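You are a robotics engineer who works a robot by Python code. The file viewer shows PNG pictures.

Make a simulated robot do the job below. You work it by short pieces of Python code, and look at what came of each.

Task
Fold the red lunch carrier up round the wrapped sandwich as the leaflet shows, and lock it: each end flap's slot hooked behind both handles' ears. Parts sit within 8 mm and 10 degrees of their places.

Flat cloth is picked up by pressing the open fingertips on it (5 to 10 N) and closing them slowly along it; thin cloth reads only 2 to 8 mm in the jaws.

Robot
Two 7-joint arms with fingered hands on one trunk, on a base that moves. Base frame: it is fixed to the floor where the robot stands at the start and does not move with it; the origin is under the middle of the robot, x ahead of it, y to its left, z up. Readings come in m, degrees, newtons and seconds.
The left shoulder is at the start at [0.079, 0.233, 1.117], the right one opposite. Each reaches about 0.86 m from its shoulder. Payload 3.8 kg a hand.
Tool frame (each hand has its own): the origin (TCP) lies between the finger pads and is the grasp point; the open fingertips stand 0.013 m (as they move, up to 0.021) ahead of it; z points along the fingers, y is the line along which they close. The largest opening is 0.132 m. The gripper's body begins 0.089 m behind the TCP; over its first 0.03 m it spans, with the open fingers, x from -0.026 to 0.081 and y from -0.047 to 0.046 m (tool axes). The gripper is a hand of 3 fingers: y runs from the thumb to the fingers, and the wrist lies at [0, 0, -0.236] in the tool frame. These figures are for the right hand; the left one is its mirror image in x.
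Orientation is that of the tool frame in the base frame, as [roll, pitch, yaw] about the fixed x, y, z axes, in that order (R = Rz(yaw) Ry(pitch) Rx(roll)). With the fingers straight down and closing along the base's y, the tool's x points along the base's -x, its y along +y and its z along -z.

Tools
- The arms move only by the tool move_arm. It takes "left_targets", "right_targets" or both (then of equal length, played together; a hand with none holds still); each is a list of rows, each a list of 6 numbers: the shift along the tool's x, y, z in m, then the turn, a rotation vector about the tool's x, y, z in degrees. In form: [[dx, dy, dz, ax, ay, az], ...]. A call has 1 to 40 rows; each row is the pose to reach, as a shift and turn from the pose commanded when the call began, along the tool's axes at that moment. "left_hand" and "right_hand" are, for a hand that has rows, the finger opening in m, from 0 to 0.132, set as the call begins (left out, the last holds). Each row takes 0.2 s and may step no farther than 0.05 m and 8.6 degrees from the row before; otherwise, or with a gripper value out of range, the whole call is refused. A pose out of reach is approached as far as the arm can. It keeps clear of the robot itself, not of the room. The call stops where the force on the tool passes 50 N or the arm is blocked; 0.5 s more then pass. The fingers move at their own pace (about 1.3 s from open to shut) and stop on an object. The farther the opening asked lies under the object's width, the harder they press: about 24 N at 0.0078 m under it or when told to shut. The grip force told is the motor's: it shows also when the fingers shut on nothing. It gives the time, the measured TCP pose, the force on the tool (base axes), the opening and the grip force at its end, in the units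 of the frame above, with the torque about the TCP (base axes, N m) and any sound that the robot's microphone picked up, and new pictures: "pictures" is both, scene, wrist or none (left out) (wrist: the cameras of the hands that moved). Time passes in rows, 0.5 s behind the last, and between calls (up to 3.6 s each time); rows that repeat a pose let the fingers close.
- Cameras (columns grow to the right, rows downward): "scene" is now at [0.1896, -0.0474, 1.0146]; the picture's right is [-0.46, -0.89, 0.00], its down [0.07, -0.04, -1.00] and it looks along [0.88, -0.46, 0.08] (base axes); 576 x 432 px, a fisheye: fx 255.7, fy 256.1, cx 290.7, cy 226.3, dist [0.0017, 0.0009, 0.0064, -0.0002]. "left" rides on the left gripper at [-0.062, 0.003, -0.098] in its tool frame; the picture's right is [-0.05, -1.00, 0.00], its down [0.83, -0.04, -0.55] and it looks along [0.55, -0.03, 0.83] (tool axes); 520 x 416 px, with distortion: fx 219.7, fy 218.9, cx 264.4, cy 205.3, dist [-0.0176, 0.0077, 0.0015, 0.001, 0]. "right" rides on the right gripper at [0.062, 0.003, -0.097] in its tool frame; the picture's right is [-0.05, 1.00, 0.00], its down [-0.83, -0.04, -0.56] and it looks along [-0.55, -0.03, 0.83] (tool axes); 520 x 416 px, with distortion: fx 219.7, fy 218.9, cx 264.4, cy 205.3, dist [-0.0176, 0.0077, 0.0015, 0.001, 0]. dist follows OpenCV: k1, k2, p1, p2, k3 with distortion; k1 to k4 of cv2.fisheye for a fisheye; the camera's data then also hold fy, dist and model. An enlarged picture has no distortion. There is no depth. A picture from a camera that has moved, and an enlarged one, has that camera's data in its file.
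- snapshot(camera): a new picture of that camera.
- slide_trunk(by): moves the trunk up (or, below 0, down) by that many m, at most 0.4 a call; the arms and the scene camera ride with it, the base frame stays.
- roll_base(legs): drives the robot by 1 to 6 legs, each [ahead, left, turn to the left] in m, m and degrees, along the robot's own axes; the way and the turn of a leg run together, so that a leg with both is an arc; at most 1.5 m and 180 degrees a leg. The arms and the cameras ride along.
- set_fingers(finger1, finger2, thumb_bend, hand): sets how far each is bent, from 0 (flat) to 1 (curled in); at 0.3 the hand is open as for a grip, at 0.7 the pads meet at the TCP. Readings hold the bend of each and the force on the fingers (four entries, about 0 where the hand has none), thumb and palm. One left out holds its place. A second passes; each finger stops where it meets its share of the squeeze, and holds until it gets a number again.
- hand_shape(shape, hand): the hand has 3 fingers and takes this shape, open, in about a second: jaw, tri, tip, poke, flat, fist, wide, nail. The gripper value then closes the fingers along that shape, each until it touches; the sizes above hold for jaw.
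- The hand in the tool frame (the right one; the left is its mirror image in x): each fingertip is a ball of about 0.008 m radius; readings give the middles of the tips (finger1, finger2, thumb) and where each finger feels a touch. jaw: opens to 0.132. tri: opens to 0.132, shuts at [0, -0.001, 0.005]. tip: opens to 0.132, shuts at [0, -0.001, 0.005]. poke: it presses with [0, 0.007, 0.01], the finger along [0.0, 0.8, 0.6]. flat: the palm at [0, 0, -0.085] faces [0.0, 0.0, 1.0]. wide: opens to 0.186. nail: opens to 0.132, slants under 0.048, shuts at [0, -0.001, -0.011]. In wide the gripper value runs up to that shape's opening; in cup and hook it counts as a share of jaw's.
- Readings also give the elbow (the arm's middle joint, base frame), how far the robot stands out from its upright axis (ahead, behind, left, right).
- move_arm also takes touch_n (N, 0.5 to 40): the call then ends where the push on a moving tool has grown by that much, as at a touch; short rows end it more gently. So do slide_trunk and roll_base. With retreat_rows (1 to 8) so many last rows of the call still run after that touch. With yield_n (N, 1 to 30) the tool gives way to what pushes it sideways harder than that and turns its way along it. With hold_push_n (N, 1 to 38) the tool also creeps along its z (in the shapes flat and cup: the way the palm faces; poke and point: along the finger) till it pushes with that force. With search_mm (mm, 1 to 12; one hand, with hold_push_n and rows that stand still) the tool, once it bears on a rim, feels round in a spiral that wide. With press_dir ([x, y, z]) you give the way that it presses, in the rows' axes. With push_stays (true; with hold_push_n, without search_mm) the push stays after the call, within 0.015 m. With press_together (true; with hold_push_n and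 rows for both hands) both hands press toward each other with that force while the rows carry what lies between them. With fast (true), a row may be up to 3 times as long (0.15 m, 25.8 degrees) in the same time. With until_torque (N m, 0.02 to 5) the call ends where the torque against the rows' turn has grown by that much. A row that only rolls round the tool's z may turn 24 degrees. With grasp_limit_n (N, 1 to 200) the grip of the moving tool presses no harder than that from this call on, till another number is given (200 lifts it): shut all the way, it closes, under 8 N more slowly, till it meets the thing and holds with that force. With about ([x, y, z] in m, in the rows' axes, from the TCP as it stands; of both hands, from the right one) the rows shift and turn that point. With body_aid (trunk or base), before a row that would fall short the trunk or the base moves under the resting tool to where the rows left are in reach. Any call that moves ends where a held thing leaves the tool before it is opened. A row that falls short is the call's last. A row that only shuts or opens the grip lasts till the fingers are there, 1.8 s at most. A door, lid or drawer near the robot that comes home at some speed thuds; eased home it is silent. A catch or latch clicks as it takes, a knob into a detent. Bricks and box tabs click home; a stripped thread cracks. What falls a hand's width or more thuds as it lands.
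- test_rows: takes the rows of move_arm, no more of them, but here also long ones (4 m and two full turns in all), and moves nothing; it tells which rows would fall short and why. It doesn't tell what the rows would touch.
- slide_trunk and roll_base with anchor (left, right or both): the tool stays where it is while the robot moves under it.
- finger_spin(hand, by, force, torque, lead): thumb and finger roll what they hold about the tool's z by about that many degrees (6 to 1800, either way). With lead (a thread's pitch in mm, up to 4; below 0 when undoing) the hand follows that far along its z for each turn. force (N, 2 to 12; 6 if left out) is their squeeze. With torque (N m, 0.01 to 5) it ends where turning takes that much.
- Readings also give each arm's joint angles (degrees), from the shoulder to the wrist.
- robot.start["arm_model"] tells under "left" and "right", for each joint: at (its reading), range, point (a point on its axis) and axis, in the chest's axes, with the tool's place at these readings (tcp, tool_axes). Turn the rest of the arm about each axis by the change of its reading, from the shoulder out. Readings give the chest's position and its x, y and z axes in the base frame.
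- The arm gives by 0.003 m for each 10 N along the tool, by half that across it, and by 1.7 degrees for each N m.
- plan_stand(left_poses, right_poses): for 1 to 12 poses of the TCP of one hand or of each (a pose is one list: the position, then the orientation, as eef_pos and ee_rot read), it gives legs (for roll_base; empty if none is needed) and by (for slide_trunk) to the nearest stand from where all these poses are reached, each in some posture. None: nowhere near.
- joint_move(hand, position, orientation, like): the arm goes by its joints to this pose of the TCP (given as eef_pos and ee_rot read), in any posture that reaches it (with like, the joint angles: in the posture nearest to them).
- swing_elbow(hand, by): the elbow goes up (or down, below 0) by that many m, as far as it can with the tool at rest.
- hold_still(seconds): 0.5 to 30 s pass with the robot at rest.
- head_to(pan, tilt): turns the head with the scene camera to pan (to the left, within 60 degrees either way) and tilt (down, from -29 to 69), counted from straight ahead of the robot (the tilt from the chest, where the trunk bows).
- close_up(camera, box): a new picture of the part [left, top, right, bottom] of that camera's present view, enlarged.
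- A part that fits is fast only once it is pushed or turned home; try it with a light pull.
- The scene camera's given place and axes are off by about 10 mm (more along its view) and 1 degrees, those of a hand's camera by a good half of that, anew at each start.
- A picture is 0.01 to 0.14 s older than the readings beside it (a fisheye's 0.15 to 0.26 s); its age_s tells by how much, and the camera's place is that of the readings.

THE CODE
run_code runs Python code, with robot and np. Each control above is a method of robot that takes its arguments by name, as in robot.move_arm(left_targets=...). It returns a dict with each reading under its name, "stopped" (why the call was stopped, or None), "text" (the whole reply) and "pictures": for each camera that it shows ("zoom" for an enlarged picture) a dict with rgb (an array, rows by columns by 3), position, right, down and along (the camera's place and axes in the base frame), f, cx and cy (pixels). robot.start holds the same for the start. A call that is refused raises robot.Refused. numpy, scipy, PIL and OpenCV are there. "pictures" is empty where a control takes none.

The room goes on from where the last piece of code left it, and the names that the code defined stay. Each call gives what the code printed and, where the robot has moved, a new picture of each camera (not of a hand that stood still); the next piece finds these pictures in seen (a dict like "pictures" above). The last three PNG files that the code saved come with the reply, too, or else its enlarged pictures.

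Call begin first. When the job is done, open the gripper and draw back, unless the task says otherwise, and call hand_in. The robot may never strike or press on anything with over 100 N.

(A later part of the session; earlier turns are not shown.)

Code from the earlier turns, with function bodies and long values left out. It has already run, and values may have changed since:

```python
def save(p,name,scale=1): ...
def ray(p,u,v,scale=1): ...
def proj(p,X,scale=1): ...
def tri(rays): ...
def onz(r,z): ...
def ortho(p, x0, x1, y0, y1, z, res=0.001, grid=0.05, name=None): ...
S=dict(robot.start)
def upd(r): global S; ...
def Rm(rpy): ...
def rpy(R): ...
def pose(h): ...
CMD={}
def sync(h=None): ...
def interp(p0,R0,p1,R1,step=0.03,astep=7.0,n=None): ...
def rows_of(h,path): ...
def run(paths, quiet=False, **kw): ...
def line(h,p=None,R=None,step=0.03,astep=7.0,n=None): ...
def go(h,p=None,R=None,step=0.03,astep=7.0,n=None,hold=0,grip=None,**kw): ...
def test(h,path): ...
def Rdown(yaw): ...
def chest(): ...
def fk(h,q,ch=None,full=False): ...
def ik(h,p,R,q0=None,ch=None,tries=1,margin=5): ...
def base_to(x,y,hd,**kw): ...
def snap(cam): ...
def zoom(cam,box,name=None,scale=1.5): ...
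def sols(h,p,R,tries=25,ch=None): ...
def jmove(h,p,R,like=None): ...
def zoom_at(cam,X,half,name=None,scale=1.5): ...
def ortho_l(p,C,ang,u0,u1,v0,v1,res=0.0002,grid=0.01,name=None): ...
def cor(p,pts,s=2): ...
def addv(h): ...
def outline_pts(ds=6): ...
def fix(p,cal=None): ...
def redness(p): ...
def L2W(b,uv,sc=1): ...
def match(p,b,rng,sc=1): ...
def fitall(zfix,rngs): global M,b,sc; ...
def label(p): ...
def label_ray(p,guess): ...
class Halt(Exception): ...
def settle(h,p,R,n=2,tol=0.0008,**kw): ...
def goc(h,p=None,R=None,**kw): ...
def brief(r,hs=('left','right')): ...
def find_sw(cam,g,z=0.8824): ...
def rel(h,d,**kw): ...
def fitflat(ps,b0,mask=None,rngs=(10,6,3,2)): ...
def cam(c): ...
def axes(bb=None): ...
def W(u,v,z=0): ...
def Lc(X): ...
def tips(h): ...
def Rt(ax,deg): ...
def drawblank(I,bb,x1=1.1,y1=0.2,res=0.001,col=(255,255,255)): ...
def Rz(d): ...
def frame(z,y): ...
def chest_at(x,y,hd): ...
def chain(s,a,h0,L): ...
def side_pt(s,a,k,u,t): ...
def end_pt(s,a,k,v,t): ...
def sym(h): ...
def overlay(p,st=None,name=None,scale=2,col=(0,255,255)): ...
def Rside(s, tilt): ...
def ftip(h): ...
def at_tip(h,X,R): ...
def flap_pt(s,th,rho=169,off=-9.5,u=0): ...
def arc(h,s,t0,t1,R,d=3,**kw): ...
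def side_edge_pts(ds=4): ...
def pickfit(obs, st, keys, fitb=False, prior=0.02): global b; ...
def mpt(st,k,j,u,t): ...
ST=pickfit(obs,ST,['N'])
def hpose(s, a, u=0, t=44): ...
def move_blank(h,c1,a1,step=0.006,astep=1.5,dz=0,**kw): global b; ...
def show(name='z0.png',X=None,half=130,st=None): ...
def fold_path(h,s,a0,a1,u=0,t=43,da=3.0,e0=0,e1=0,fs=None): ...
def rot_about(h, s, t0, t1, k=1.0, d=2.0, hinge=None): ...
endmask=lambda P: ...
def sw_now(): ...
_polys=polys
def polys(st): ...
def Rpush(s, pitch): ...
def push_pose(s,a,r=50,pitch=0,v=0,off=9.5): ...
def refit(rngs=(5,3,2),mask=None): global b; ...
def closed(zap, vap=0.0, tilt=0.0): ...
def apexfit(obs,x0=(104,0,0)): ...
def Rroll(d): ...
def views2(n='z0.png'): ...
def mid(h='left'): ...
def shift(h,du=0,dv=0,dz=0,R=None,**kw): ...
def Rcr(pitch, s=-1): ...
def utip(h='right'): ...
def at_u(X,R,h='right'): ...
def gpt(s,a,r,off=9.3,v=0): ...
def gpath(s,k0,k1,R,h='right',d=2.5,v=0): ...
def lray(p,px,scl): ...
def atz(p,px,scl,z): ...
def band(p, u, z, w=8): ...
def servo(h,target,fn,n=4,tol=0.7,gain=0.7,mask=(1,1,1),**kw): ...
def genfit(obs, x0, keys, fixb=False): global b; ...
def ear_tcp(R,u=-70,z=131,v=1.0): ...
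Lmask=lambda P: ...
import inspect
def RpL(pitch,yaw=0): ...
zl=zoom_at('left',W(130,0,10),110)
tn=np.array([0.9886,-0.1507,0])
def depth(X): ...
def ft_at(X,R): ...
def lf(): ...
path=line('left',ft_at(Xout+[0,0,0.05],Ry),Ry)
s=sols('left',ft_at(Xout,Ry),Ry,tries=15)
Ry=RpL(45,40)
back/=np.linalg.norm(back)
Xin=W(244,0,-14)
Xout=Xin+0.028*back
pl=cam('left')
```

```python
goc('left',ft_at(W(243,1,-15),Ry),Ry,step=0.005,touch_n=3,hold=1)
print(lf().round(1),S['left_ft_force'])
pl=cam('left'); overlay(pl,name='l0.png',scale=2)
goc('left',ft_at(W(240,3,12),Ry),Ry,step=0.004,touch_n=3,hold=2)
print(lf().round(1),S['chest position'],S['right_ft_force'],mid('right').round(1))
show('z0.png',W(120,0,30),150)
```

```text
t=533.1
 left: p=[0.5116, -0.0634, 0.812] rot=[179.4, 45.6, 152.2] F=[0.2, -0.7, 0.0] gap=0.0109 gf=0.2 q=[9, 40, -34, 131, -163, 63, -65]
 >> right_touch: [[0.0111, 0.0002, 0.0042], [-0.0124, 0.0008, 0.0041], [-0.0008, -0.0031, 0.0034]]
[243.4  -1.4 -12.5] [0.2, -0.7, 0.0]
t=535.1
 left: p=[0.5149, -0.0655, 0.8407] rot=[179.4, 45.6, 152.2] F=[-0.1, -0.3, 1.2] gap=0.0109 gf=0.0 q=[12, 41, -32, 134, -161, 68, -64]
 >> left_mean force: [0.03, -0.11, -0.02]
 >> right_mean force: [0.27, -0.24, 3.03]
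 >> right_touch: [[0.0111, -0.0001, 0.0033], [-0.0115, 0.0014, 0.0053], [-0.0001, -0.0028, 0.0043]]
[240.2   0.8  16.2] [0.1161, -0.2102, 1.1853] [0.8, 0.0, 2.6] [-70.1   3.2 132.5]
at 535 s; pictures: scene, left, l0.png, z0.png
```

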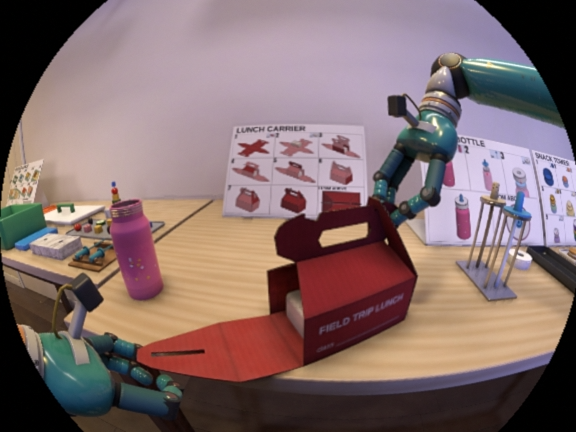

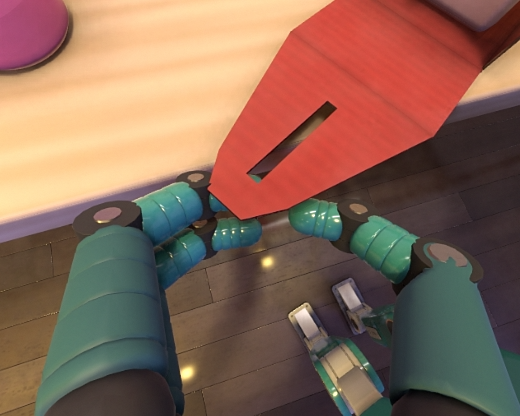

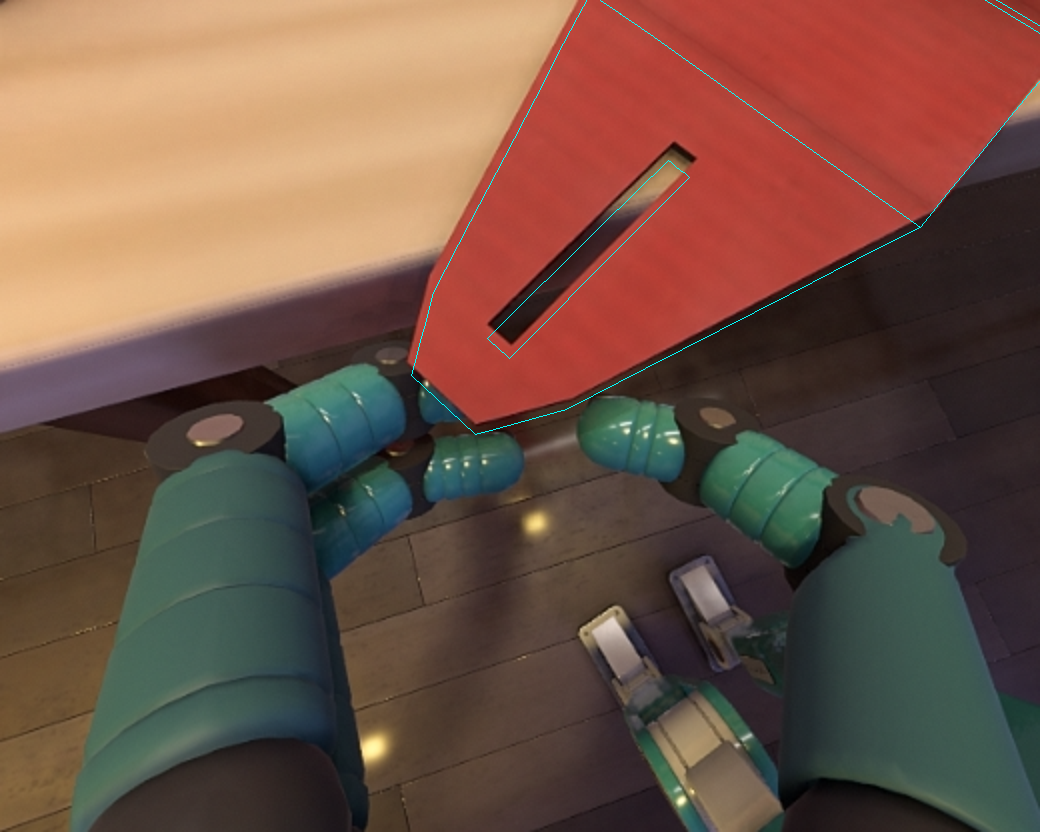

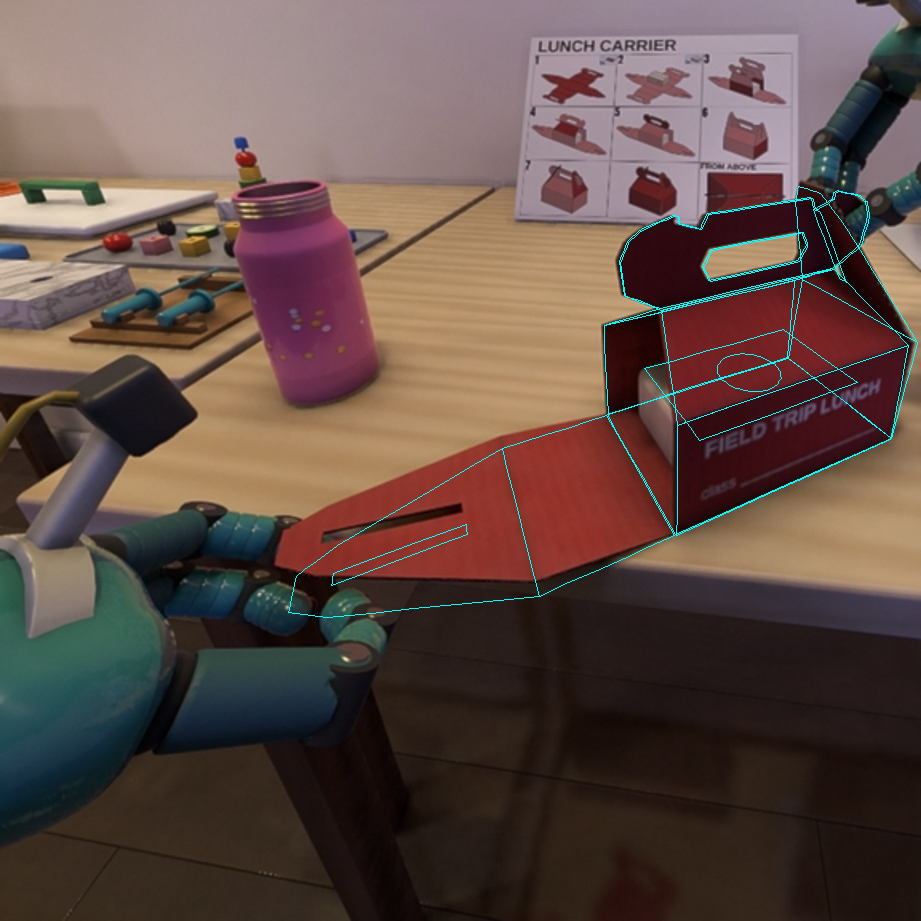

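```python
def lpath(k0,k1,d=2.5):
    # k=[a4,a5,r,v,yaw,pitch]
    k0=np.array(k0,float); k1=np.array(k1,float); D=abs(k1-k0)
    n=int(max(np.ceil(abs(k1[0]+k1[1]-k0[0]-k0[1])/d),np.ceil(D[2]/4),np.ceil(D[4]/4),np.ceil(D[5]/4),1))
    out=[]
    for t in np.arange(1,n+1)/n:
        k=k0+(k1-k0)*t; R=RpL(k[5],k[4]); out.append((ft_at(gpt(1,k[:2],k[2],v=k[3]),R),R))
    return out
def lgo(*ks,hold=2,**kw):
    global KL
    path=[]; k0=KL
    for k in ks: path+=lpath(k0,k,kw.get('d',2.5)); k0=k
    kw.pop('d',None)
    t=robot.test_rows(left_targets=rows_of('left',path[:40]))['text']
    if 'every row is in reach' not in t: raise Halt('NOT MOVED: '+t)
    r=run({'left':path+[path[-1]]*hold},**kw)
    if r['stopped']: raise Halt('stopped')
    KL=list(k0); print('tip',lf().round(1),'want',Lc(gpt(1,k0[:2],k0[2],v=k0[3])).round(1),'holder',mid('right').round(1),S['right_ft_force'],S['chest position'])
    return r
print(Lc(gpt(1,[7,1],91)))
KL=[7,1,91,3,40,45]
lgo([16,4,88,5,35,45],[22,8,80,8,10,45],[24,10,62,13,0,45],touch_n=4)
ST['L']=[26,8]
pl=cam('left'); overlay(pl,name='l0.png',scale=2)
show('z0.png',W(90,0,50),150)
```

```text
[240.8832   0.      11.297 ]
t=539.6
 left: p=[0.534, -0.0891, 0.8836] rot=[179.3, 45.2, 112.6] F=[0.1, 0.5, 0.8] gap=0.0118 gf=0.0 q=[31, 54, -34, 120, -107, 56, -109]
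 >> left_mean force: [0.04, 0.21, -0.21]
 >> right_mean force: [-0.27, -0.04, 2.77]
 >> right_touch: [[0.0105, 0.0004, 0.004], [-0.0119, 0.0005, 0.0045], [-0.0004, -0.0033, 0.0038]]
tip [201.9  12.3  59.1] want [200.5  13.   54.9] holder [-70.1   3.1 132.4] [1.4, -0.8, 2.2] [0.1158, -0.2112, 1.1847]
at 540 s; pictures: scene, left, l0.png, z0.png
```

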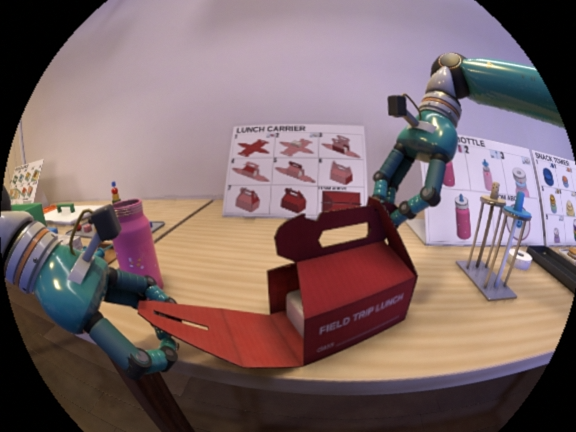

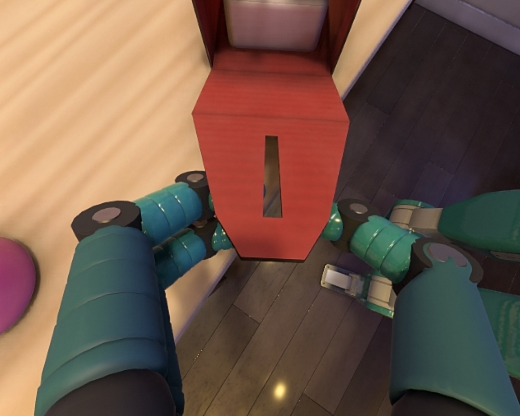

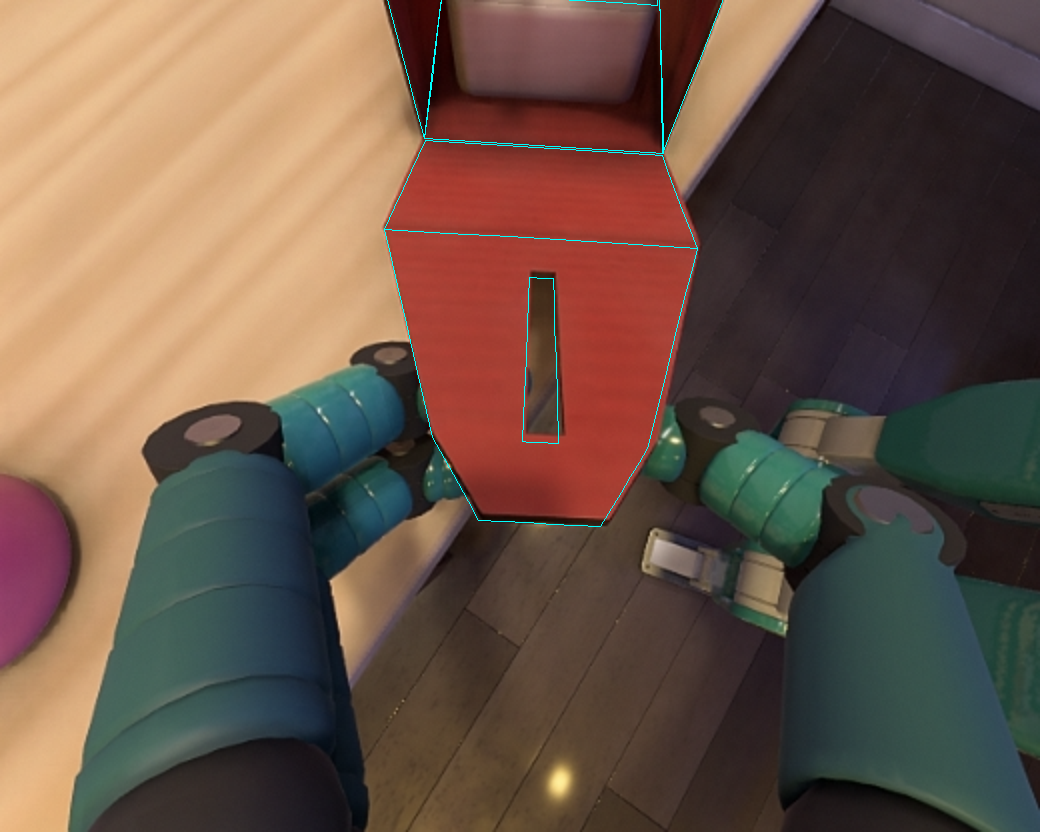

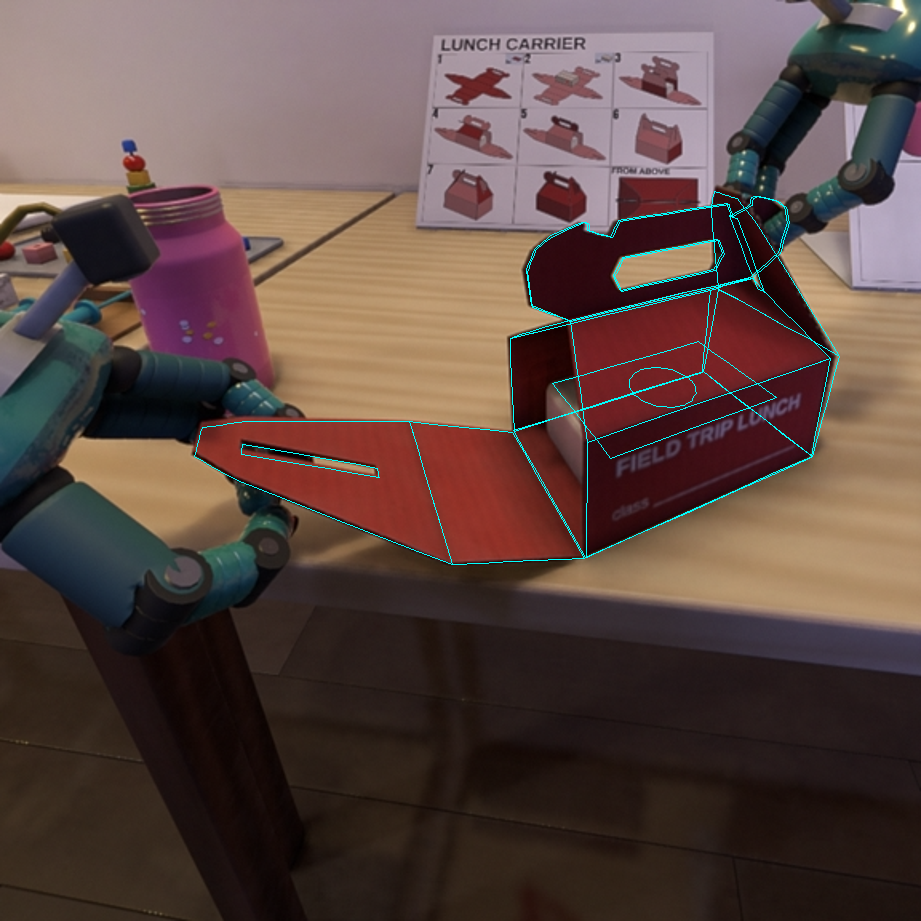

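```python
sync('left'); KL=[26,9,62,13,0,45]
lgo([60,10,58,13,0,45],touch_n=4)
ST['L']=[62,6]
pl=cam('left'); overlay(pl,name='l0.png',scale=2)
zs=show('z0.png',W(50,0,70),140)
```

```text
t=543.8
 left: p=[0.5559, -0.1433, 0.9353] rot=[-180.0, 45.0, 112.5] F=[0.9, 0.1, -0.3] gap=0.0123 gf=0.0 q=[43, 48, -36, 120, -109, 64, -99]
 >> left_mean force: [-0.44, 0.33, -0.31]
 >> left_touch: [[-0.0195, 0.0141, -0.0077], -, -]
 >> right_mean force: [0.37, 0.14, 3.0]
 >> right_touch: [[0.0113, -0.0009, 0.0039], [-0.0118, 0.0005, 0.0048], [0.0004, -0.0035, 0.0044]]
tip [143.3  11.6 110.7] want [143.3  13.  111.6] holder [-70.2   3.1 132.3] [-0.5, -0.7, 2.6] [0.1158, -0.2111, 1.1847]
at 544 s; pictures: scene, left, l0.png, z0.png
```

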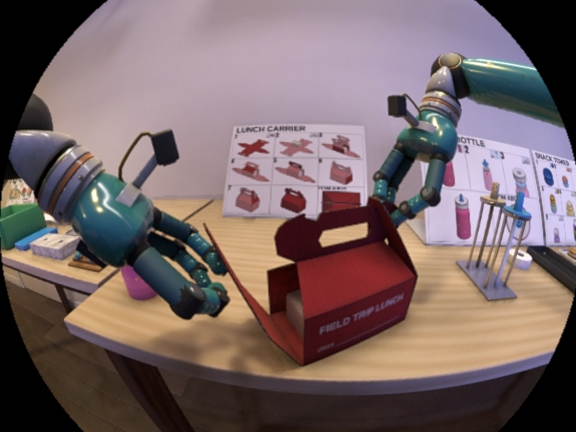

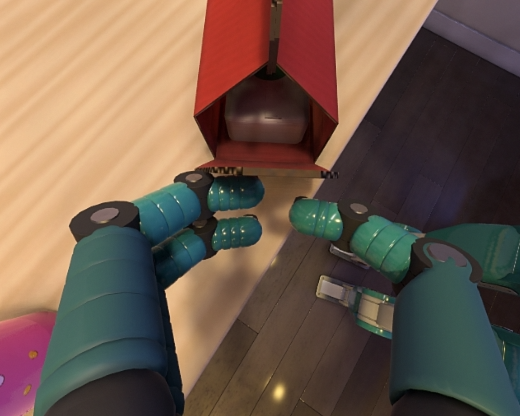

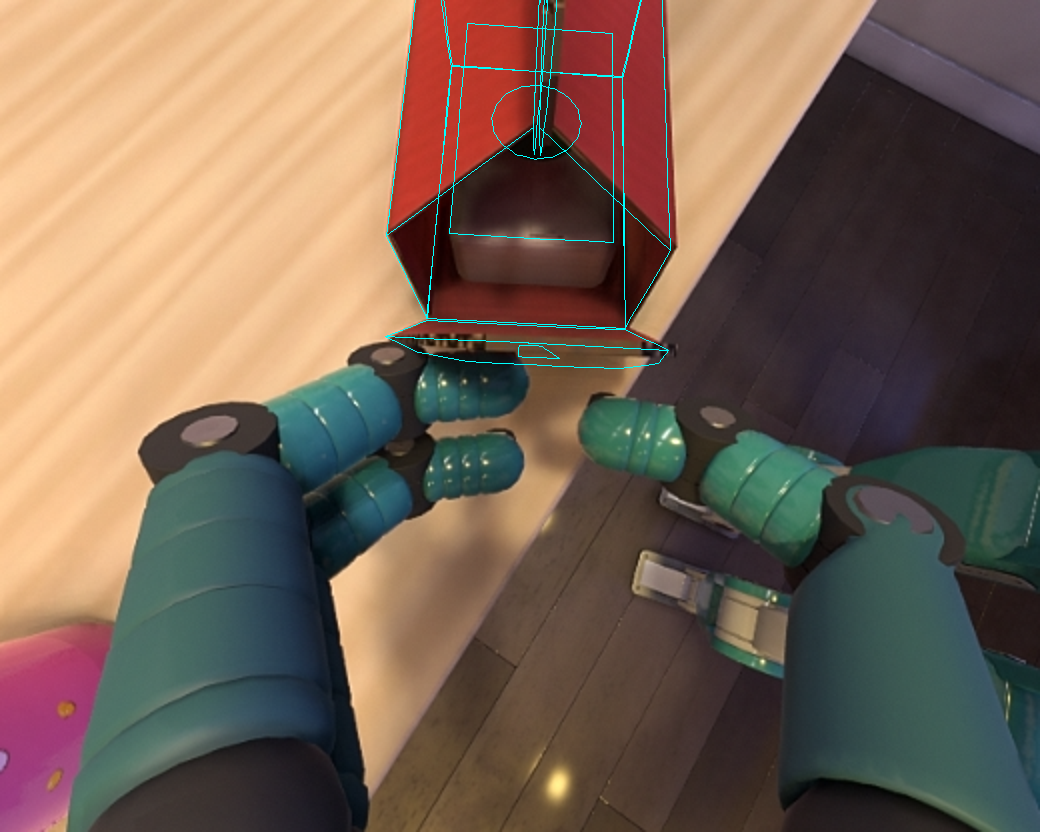

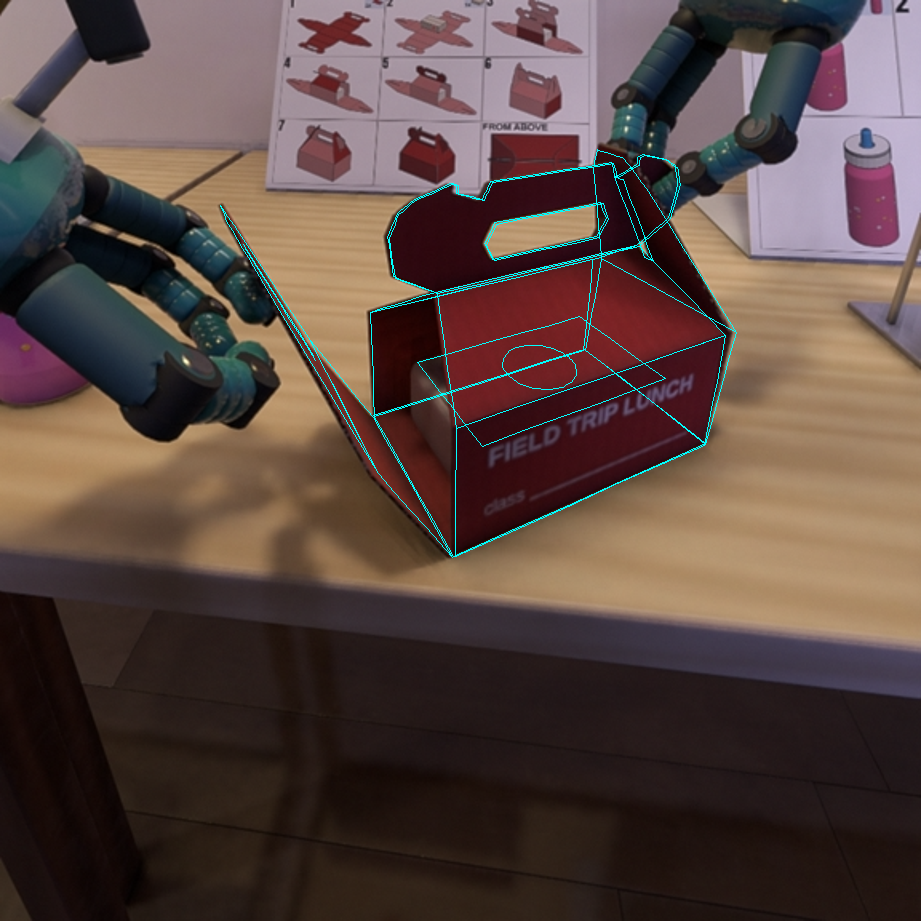

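```python
go('left',hold=3,grip=0.017,quiet=True); print(S['left_fingertips'])
KL=[60,10,58,15.5,0,45]
lgo([78,8,56,15.5,0,45],touch_n=4)
ST['L']=[79,6]
pl=cam('left'); overlay(pl,name='l0.png',scale=2)
zl=zoom_at('left',W(85,0,135),70,'l1.png',1.6)
zs=show('z0.png',W(30,0,80),120)
```

```text
[[-0.0114, 0.0162, -0.0104], [0.0126, 0.0157, -0.0105], [0.0004, -0.0185, -0.0114]]
t=547.7
 left: p=[0.5699, -0.1769, 0.9484] rot=[-179.9, 44.9, 112.5] F=[-0.5, 0.3, 0.4] gap=0.0168 gf=0.0 q=[48, 43, -39, 116, -111, 66, -96]
 >> left_mean force: [0.11, 0.61, 0.08]
 >> right_mean force: [0.28, -0.08, 2.99]
 >> right_touch: [[0.0108, -0.0003, 0.0039], [-0.0118, 0.0016, 0.0047], [-0.0002, -0.0034, 0.0043]]
tip [106.7  13.6 122.8] want [107.3  15.5 123.4] holder [-70.2   3.1 132.3] [0.0, -0.3, 3.0] [0.1158, -0.2111, 1.1847]
at 548 s; pictures: scene, left, l0.png, l1.png, z0.png
```

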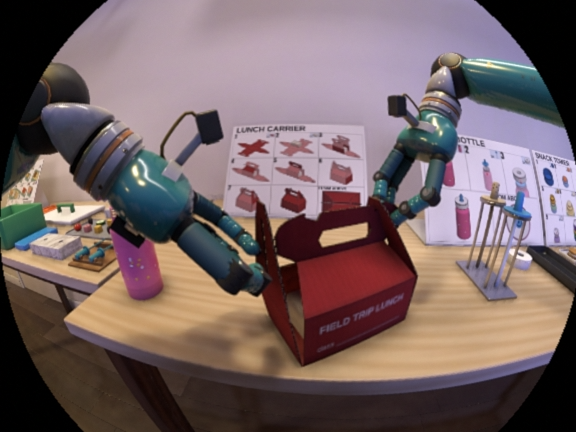

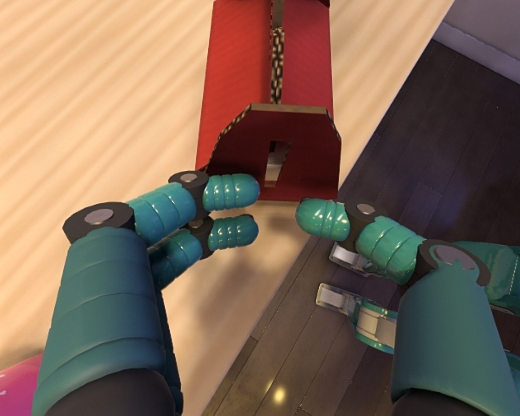

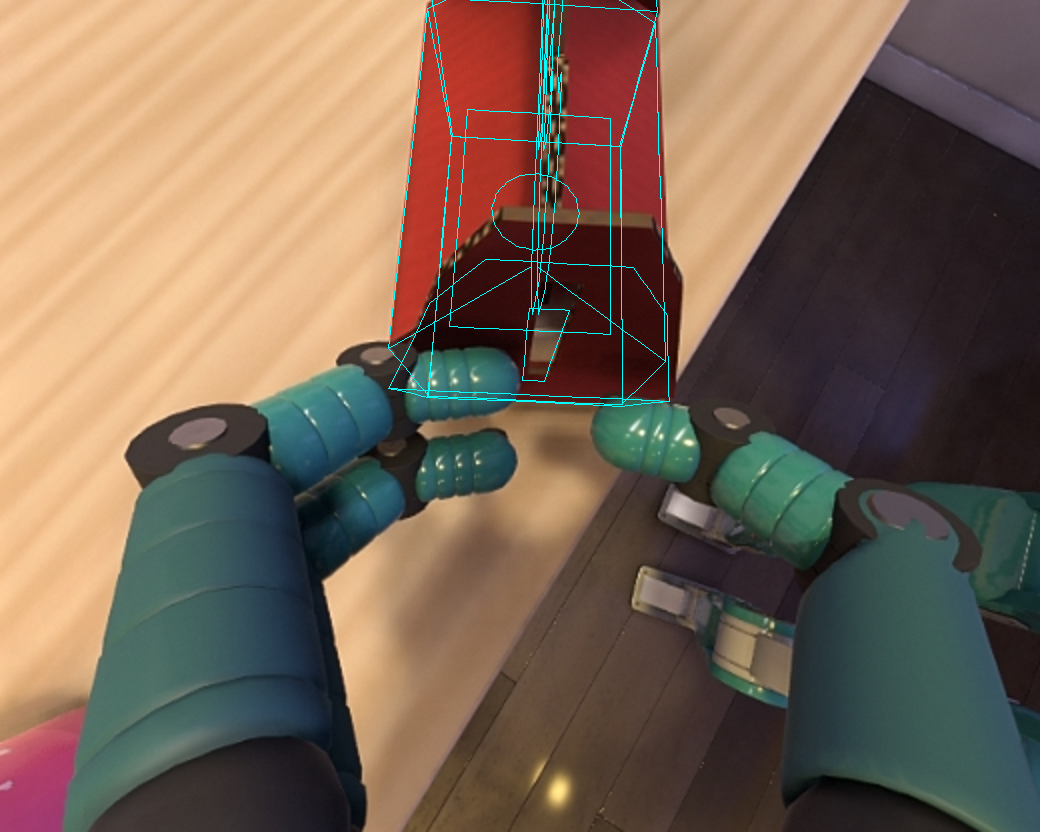

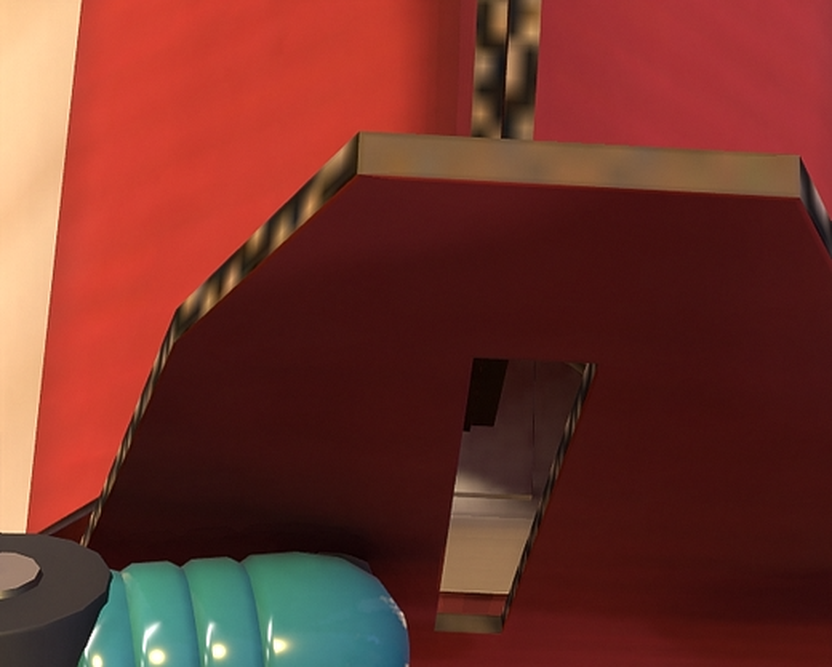

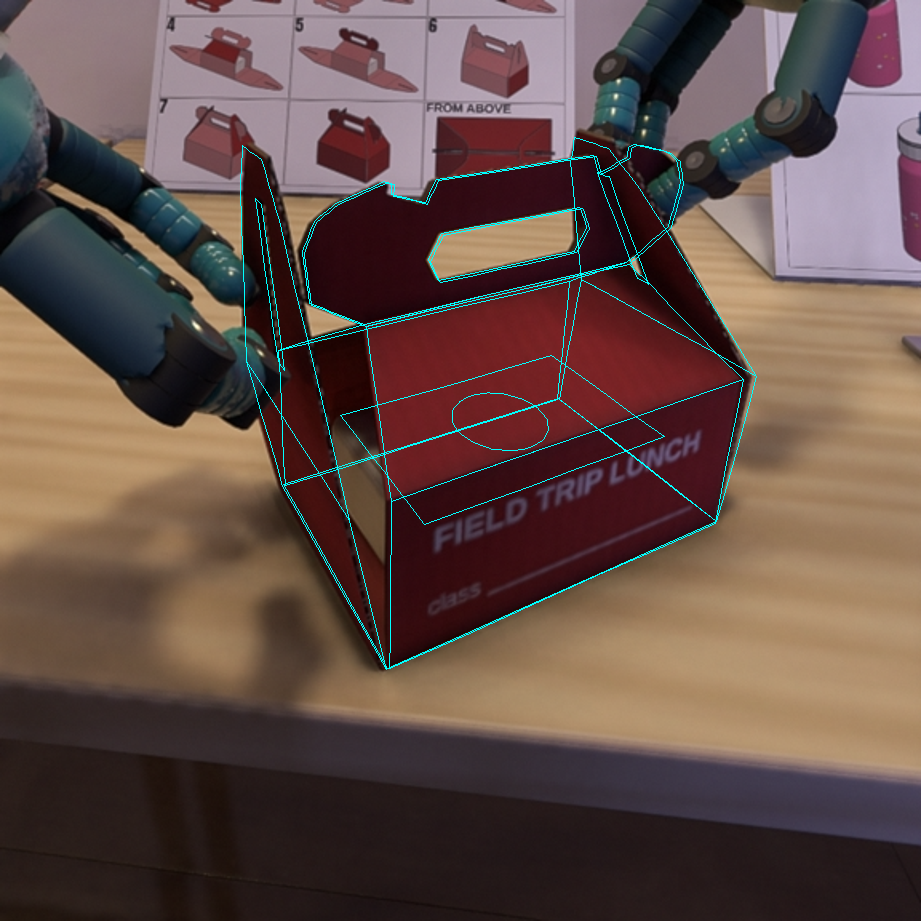

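```python
print('camera',Lc(fix(zl)['position']).round(1))
print('tip',atz(zl,(358,176),1.6,171.5),atz(zl,(800,198),1.6,171.5))
print('slot top',atz(zl,(473,358),1.6,155.5),atz(zl,(597,363),1.6,155.5))
print('slot bottom',atz(zl,(436,630),1.6,95),atz(zl,(502,633),1.6,95))
print('ears top',[(atz(zl,(471,136),1.6,z),atz(zl,(533,140),1.6,z)) for z in (142,146,150)])
print('ear nose',[(atz(zl,(496,425),1.6,z)) for z in (110,125,130)])
z2=zoom_at('left',W(55,0,150),70,'l2.png',1.6)
for u,z in [(70,146),(62,150),(56,152),(46,147),(30,153),(10,153)]:
    print(u,z,band(z2,u,z))
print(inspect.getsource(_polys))
```

```text
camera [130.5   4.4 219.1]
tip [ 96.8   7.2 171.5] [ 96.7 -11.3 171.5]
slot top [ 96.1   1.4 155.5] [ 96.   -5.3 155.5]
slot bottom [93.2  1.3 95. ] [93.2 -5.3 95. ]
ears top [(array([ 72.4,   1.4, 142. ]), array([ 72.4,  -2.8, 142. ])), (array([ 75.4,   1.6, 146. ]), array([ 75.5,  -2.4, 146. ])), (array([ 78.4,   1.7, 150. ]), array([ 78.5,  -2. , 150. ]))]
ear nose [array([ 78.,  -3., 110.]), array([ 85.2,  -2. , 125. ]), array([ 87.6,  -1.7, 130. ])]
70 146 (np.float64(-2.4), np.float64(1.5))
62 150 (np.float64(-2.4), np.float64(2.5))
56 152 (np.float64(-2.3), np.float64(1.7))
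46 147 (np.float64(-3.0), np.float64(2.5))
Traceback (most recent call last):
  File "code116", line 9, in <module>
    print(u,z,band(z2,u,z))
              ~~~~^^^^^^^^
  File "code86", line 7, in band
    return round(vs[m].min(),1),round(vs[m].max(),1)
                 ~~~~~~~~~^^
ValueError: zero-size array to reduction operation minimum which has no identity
at 548 s; pictures: l2.png
```

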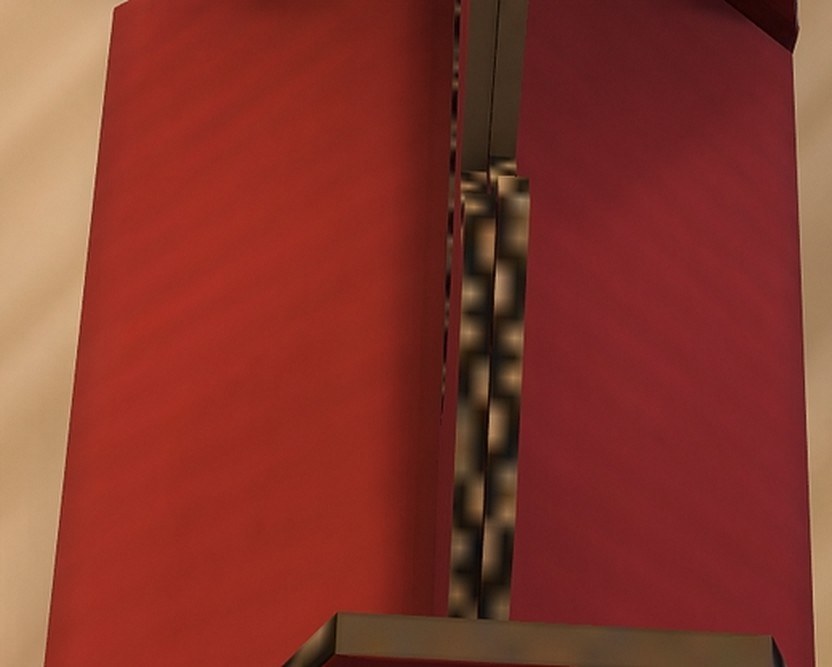

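```python
def meas(name='l1.png'):
    z=zoom_at('left',W(80,0,140),80,name,1.6); 
    for u,zz in [(70,146),(64,149),(57,152)]:
        try: print('ear',u,band(z,u,zz))
        except Exception as e: print('ear',u,'-')
    return z
shift('right',dv=-1.5,hold=3)
print(mid('right').round(1))
zl=meas()
```

```text
t=548.6
 right: p=[0.6463, -0.3404, 0.9763] rot=[179.4, -30.6, 110.5] F=[0.2, 0.7, 3.1] gap=0.0011 gf=23.7 q=[71, 54, -52, 79, -72, 86, -160]
 >> left_mean force: [-0.08, 0.13, 0.2]
 >> right_mean force: [0.53, 1.25, 3.01]
 >> right_touch: [[0.0114, 0.0, 0.0043], [-0.0119, 0.0008, 0.0056], [-0.0005, -0.0029, 0.0026]]
[-70.6   3.2 132.4]
ear 70 (np.float64(-3.7), np.float64(0.3))
ear 64 (np.float64(-3.5), np.float64(0.4))
ear 57 -
at 549 s; pictures: scene, l1.png
```

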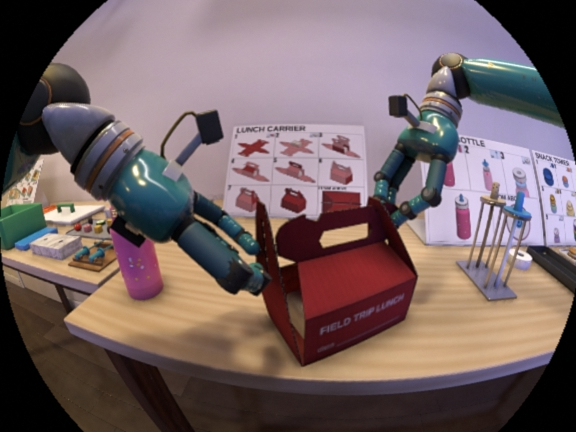

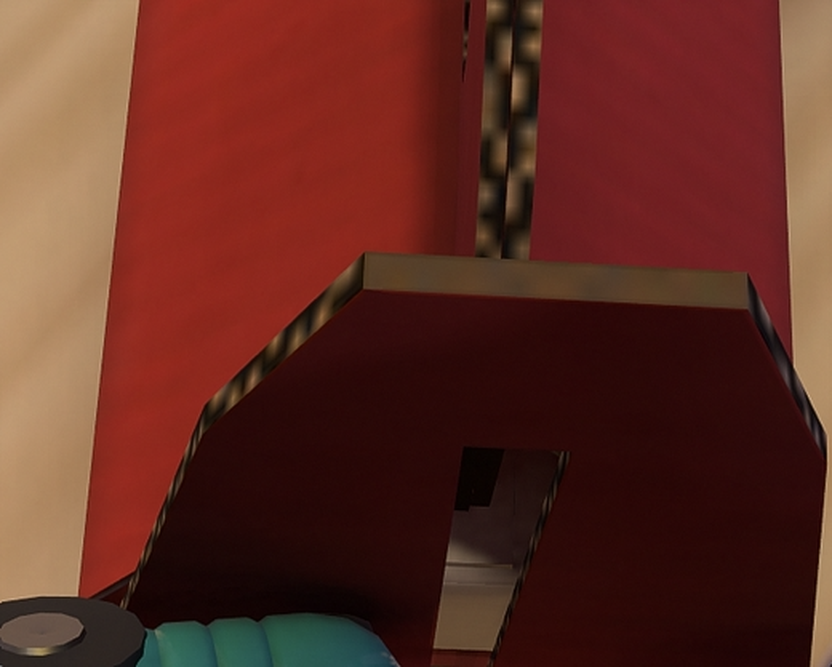

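```python
print('slot top',atz(zl,(463,447),1.6,155.5),atz(zl,(570,451),1.6,155.5))
lgo([87,10,55,15.5,0,45],touch_n=3,d=1.5)
ST['L']=[88,10]
zl=zoom_at('left',W(75,0,135),90,'l1.png',1.6)
zs=show('z0.png',W(30,0,90),110)
```

```text
slot top [ 96.1   1.3 155.5] [ 96.   -5.4 155.5]
t=550.8
 left: p=[0.5785, -0.1955, 0.9498] rot=[180.0, 45.0, 112.5] F=[0.1, -0.3, -0.2] gap=0.0175 gf=0.0 q=[50, 40, -40, 114, -113, 66, -95]
 >> left_mean force: [-0.21, 1.18, 0.23]
 >> left_touch: [[-0.016, 0.011, -0.0047], -, -]
 >> right_mean force: [0.11, 0.54, 2.93]
 >> right_touch: [[0.0113, 0.0, 0.0038], [-0.0118, 0.0006, 0.0053], [0.0, -0.0037, 0.0029]]
tip [ 86.9  14.  124.8] want [ 85.7  15.5 125.4] holder [-70.7   3.  132.4] [1.6, 0.8, 3.2] [0.1158, -0.211, 1.1847]
at 551 s; pictures: scene, left, l1.png, z0.png
```

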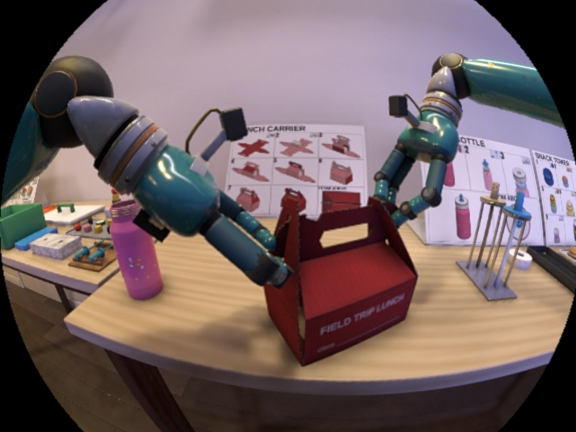

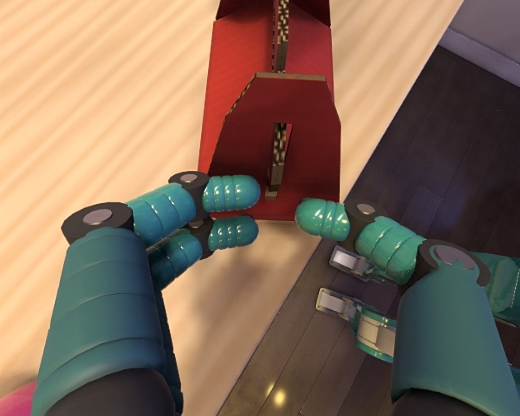

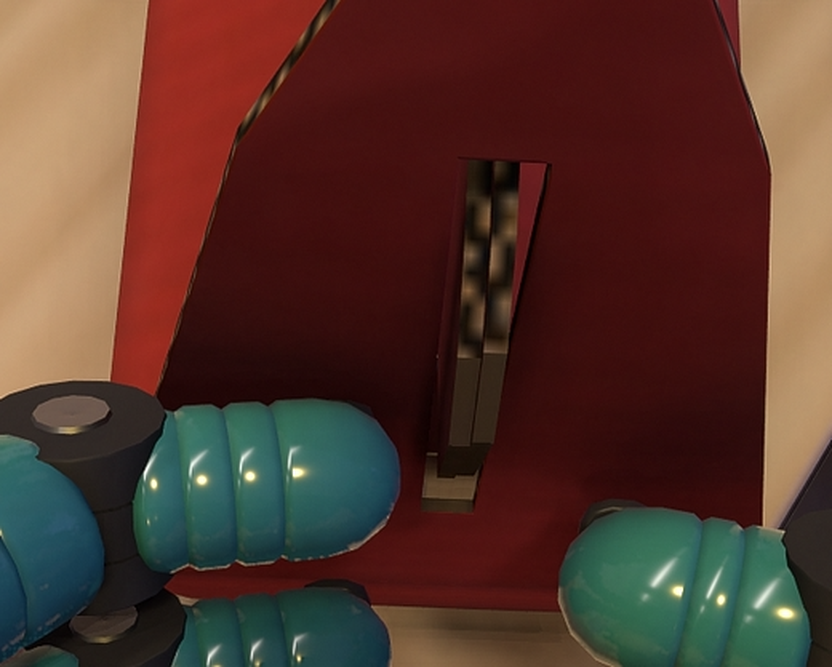

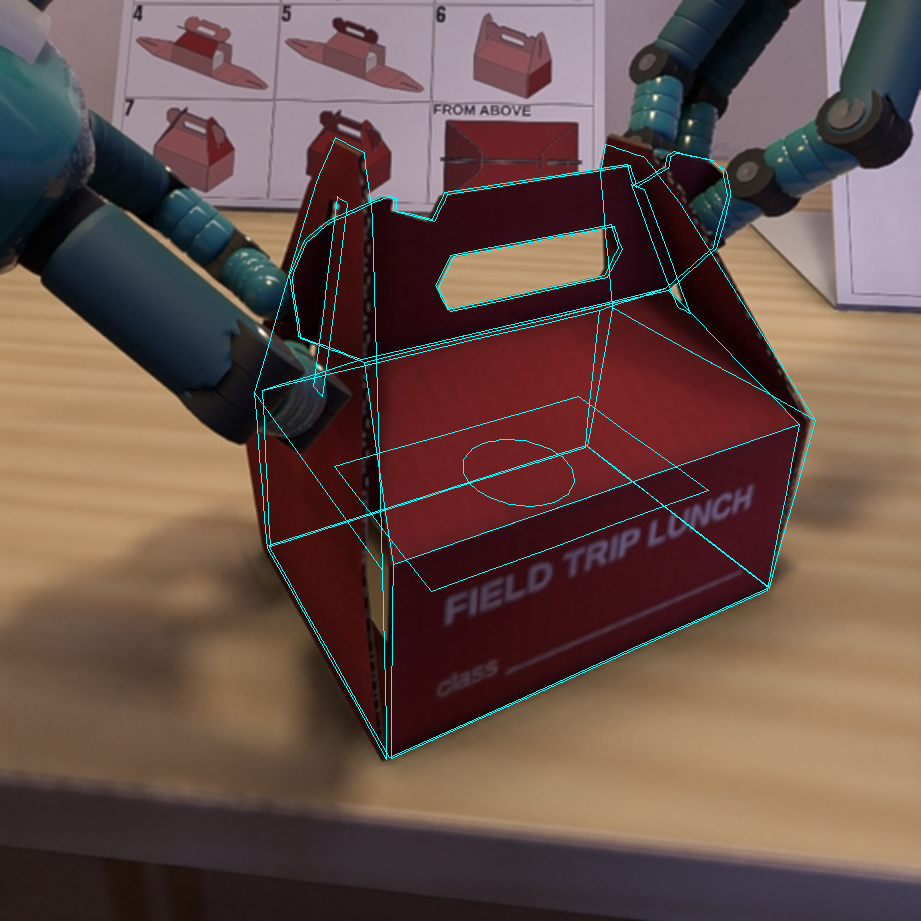

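```python
for i in range(2):
    shift('right',dz=-2.5,hold=3,quiet=True); print(mid('right').round(1),S['right_mean force'],S['left_mean force'],lf().round(1))
zl=zoom_at('left',W(75,0,135),90,'l1.png',1.6)
zs=show('z0.png',W(30,0,90),110)
```

```text
[-70.4   1.6 128.7] [0.09, 0.43, 3.96] [-0.71, 0.46, 0.32] [ 86.2  15.2 124.6]
[-70.3   3.  128.1] [0.1, 0.14, 4.33] [-0.3, 0.2, 0.75] [ 86.   14.  124.6]
at 553 s; pictures: scene, right, l1.png, z0.png
```

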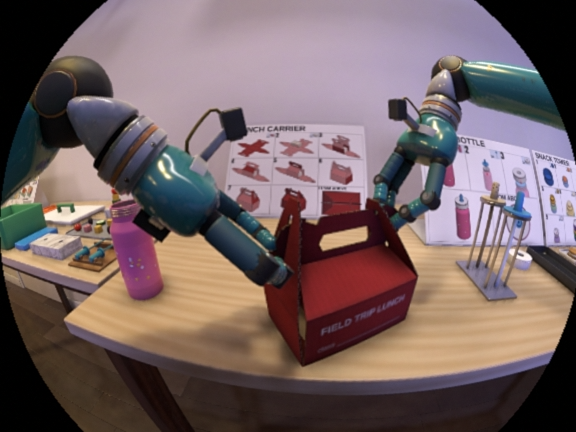

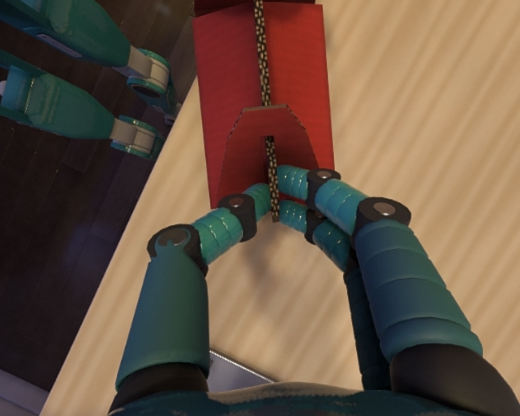

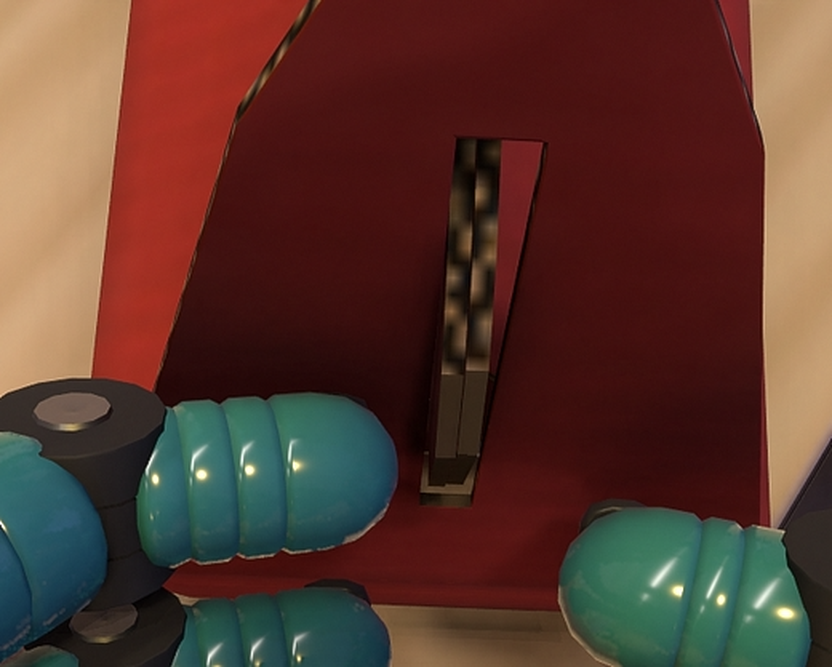

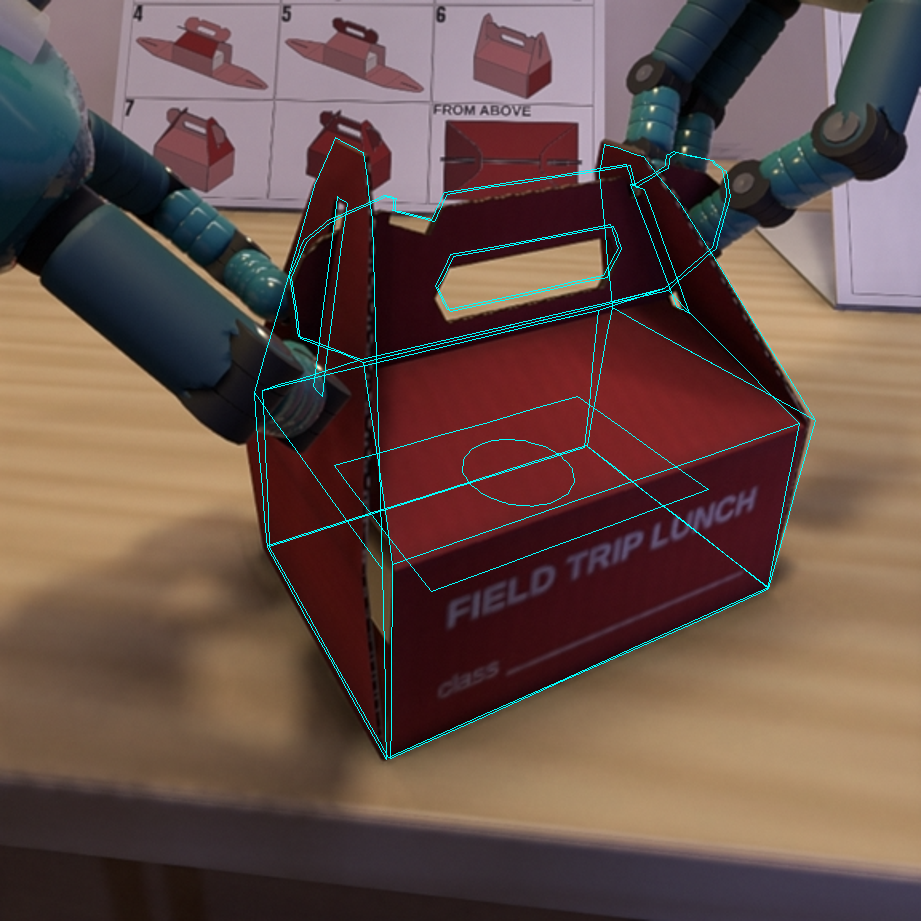

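```python
shift('right',dv=-0.6,dz=-1.0,hold=2,quiet=True); print(mid('right').round(1),S['right_mean force'],S['left_mean force'],lf().round(1))
lgo([89,19,54,15.5,0,45],touch_n=3,d=1.2)
ST['L']=[86,24]
zl=zoom_at('left',W(60,0,140),90,'l1.png',1.6)
zs=zoom_at('scene',W(40,0,130),60,'z0.png',1.5)
```

```text
[-72.1   1.  125.4] [1.06, -0.29, 4.15] [-0.2, 0.77, -0.07] [ 86.9  14.7 124.6]
t=556.7
 left: p=[0.5831, -0.2088, 0.9482] rot=[180.0, 45.0, 112.5] F=[-0.2, 0.8, 0.0] gap=0.0172 gf=0.1 q=[52, 38, -41, 112, -114, 66, -94]
 >> left_mean force: [-0.19, 0.59, -0.07]
 >> left_touch: [[-0.0156, 0.0119, -0.0024], -, -]
 >> right_mean force: [0.55, 0.08, 4.54]
 >> right_touch: [[0.0112, 0.0003, 0.0036], [-0.0125, 0.001, 0.0048], [0.0001, -0.0026, 0.0038]]
tip [ 72.8  13.8 123. ] want [ 72.9  15.5 124. ] holder [-72.2   1.1 125.2] [0.6, -0.6, 5.0] [0.1157, -0.2111, 1.1847]
at 557 s; pictures: scene, left, l1.png, z0.png
```

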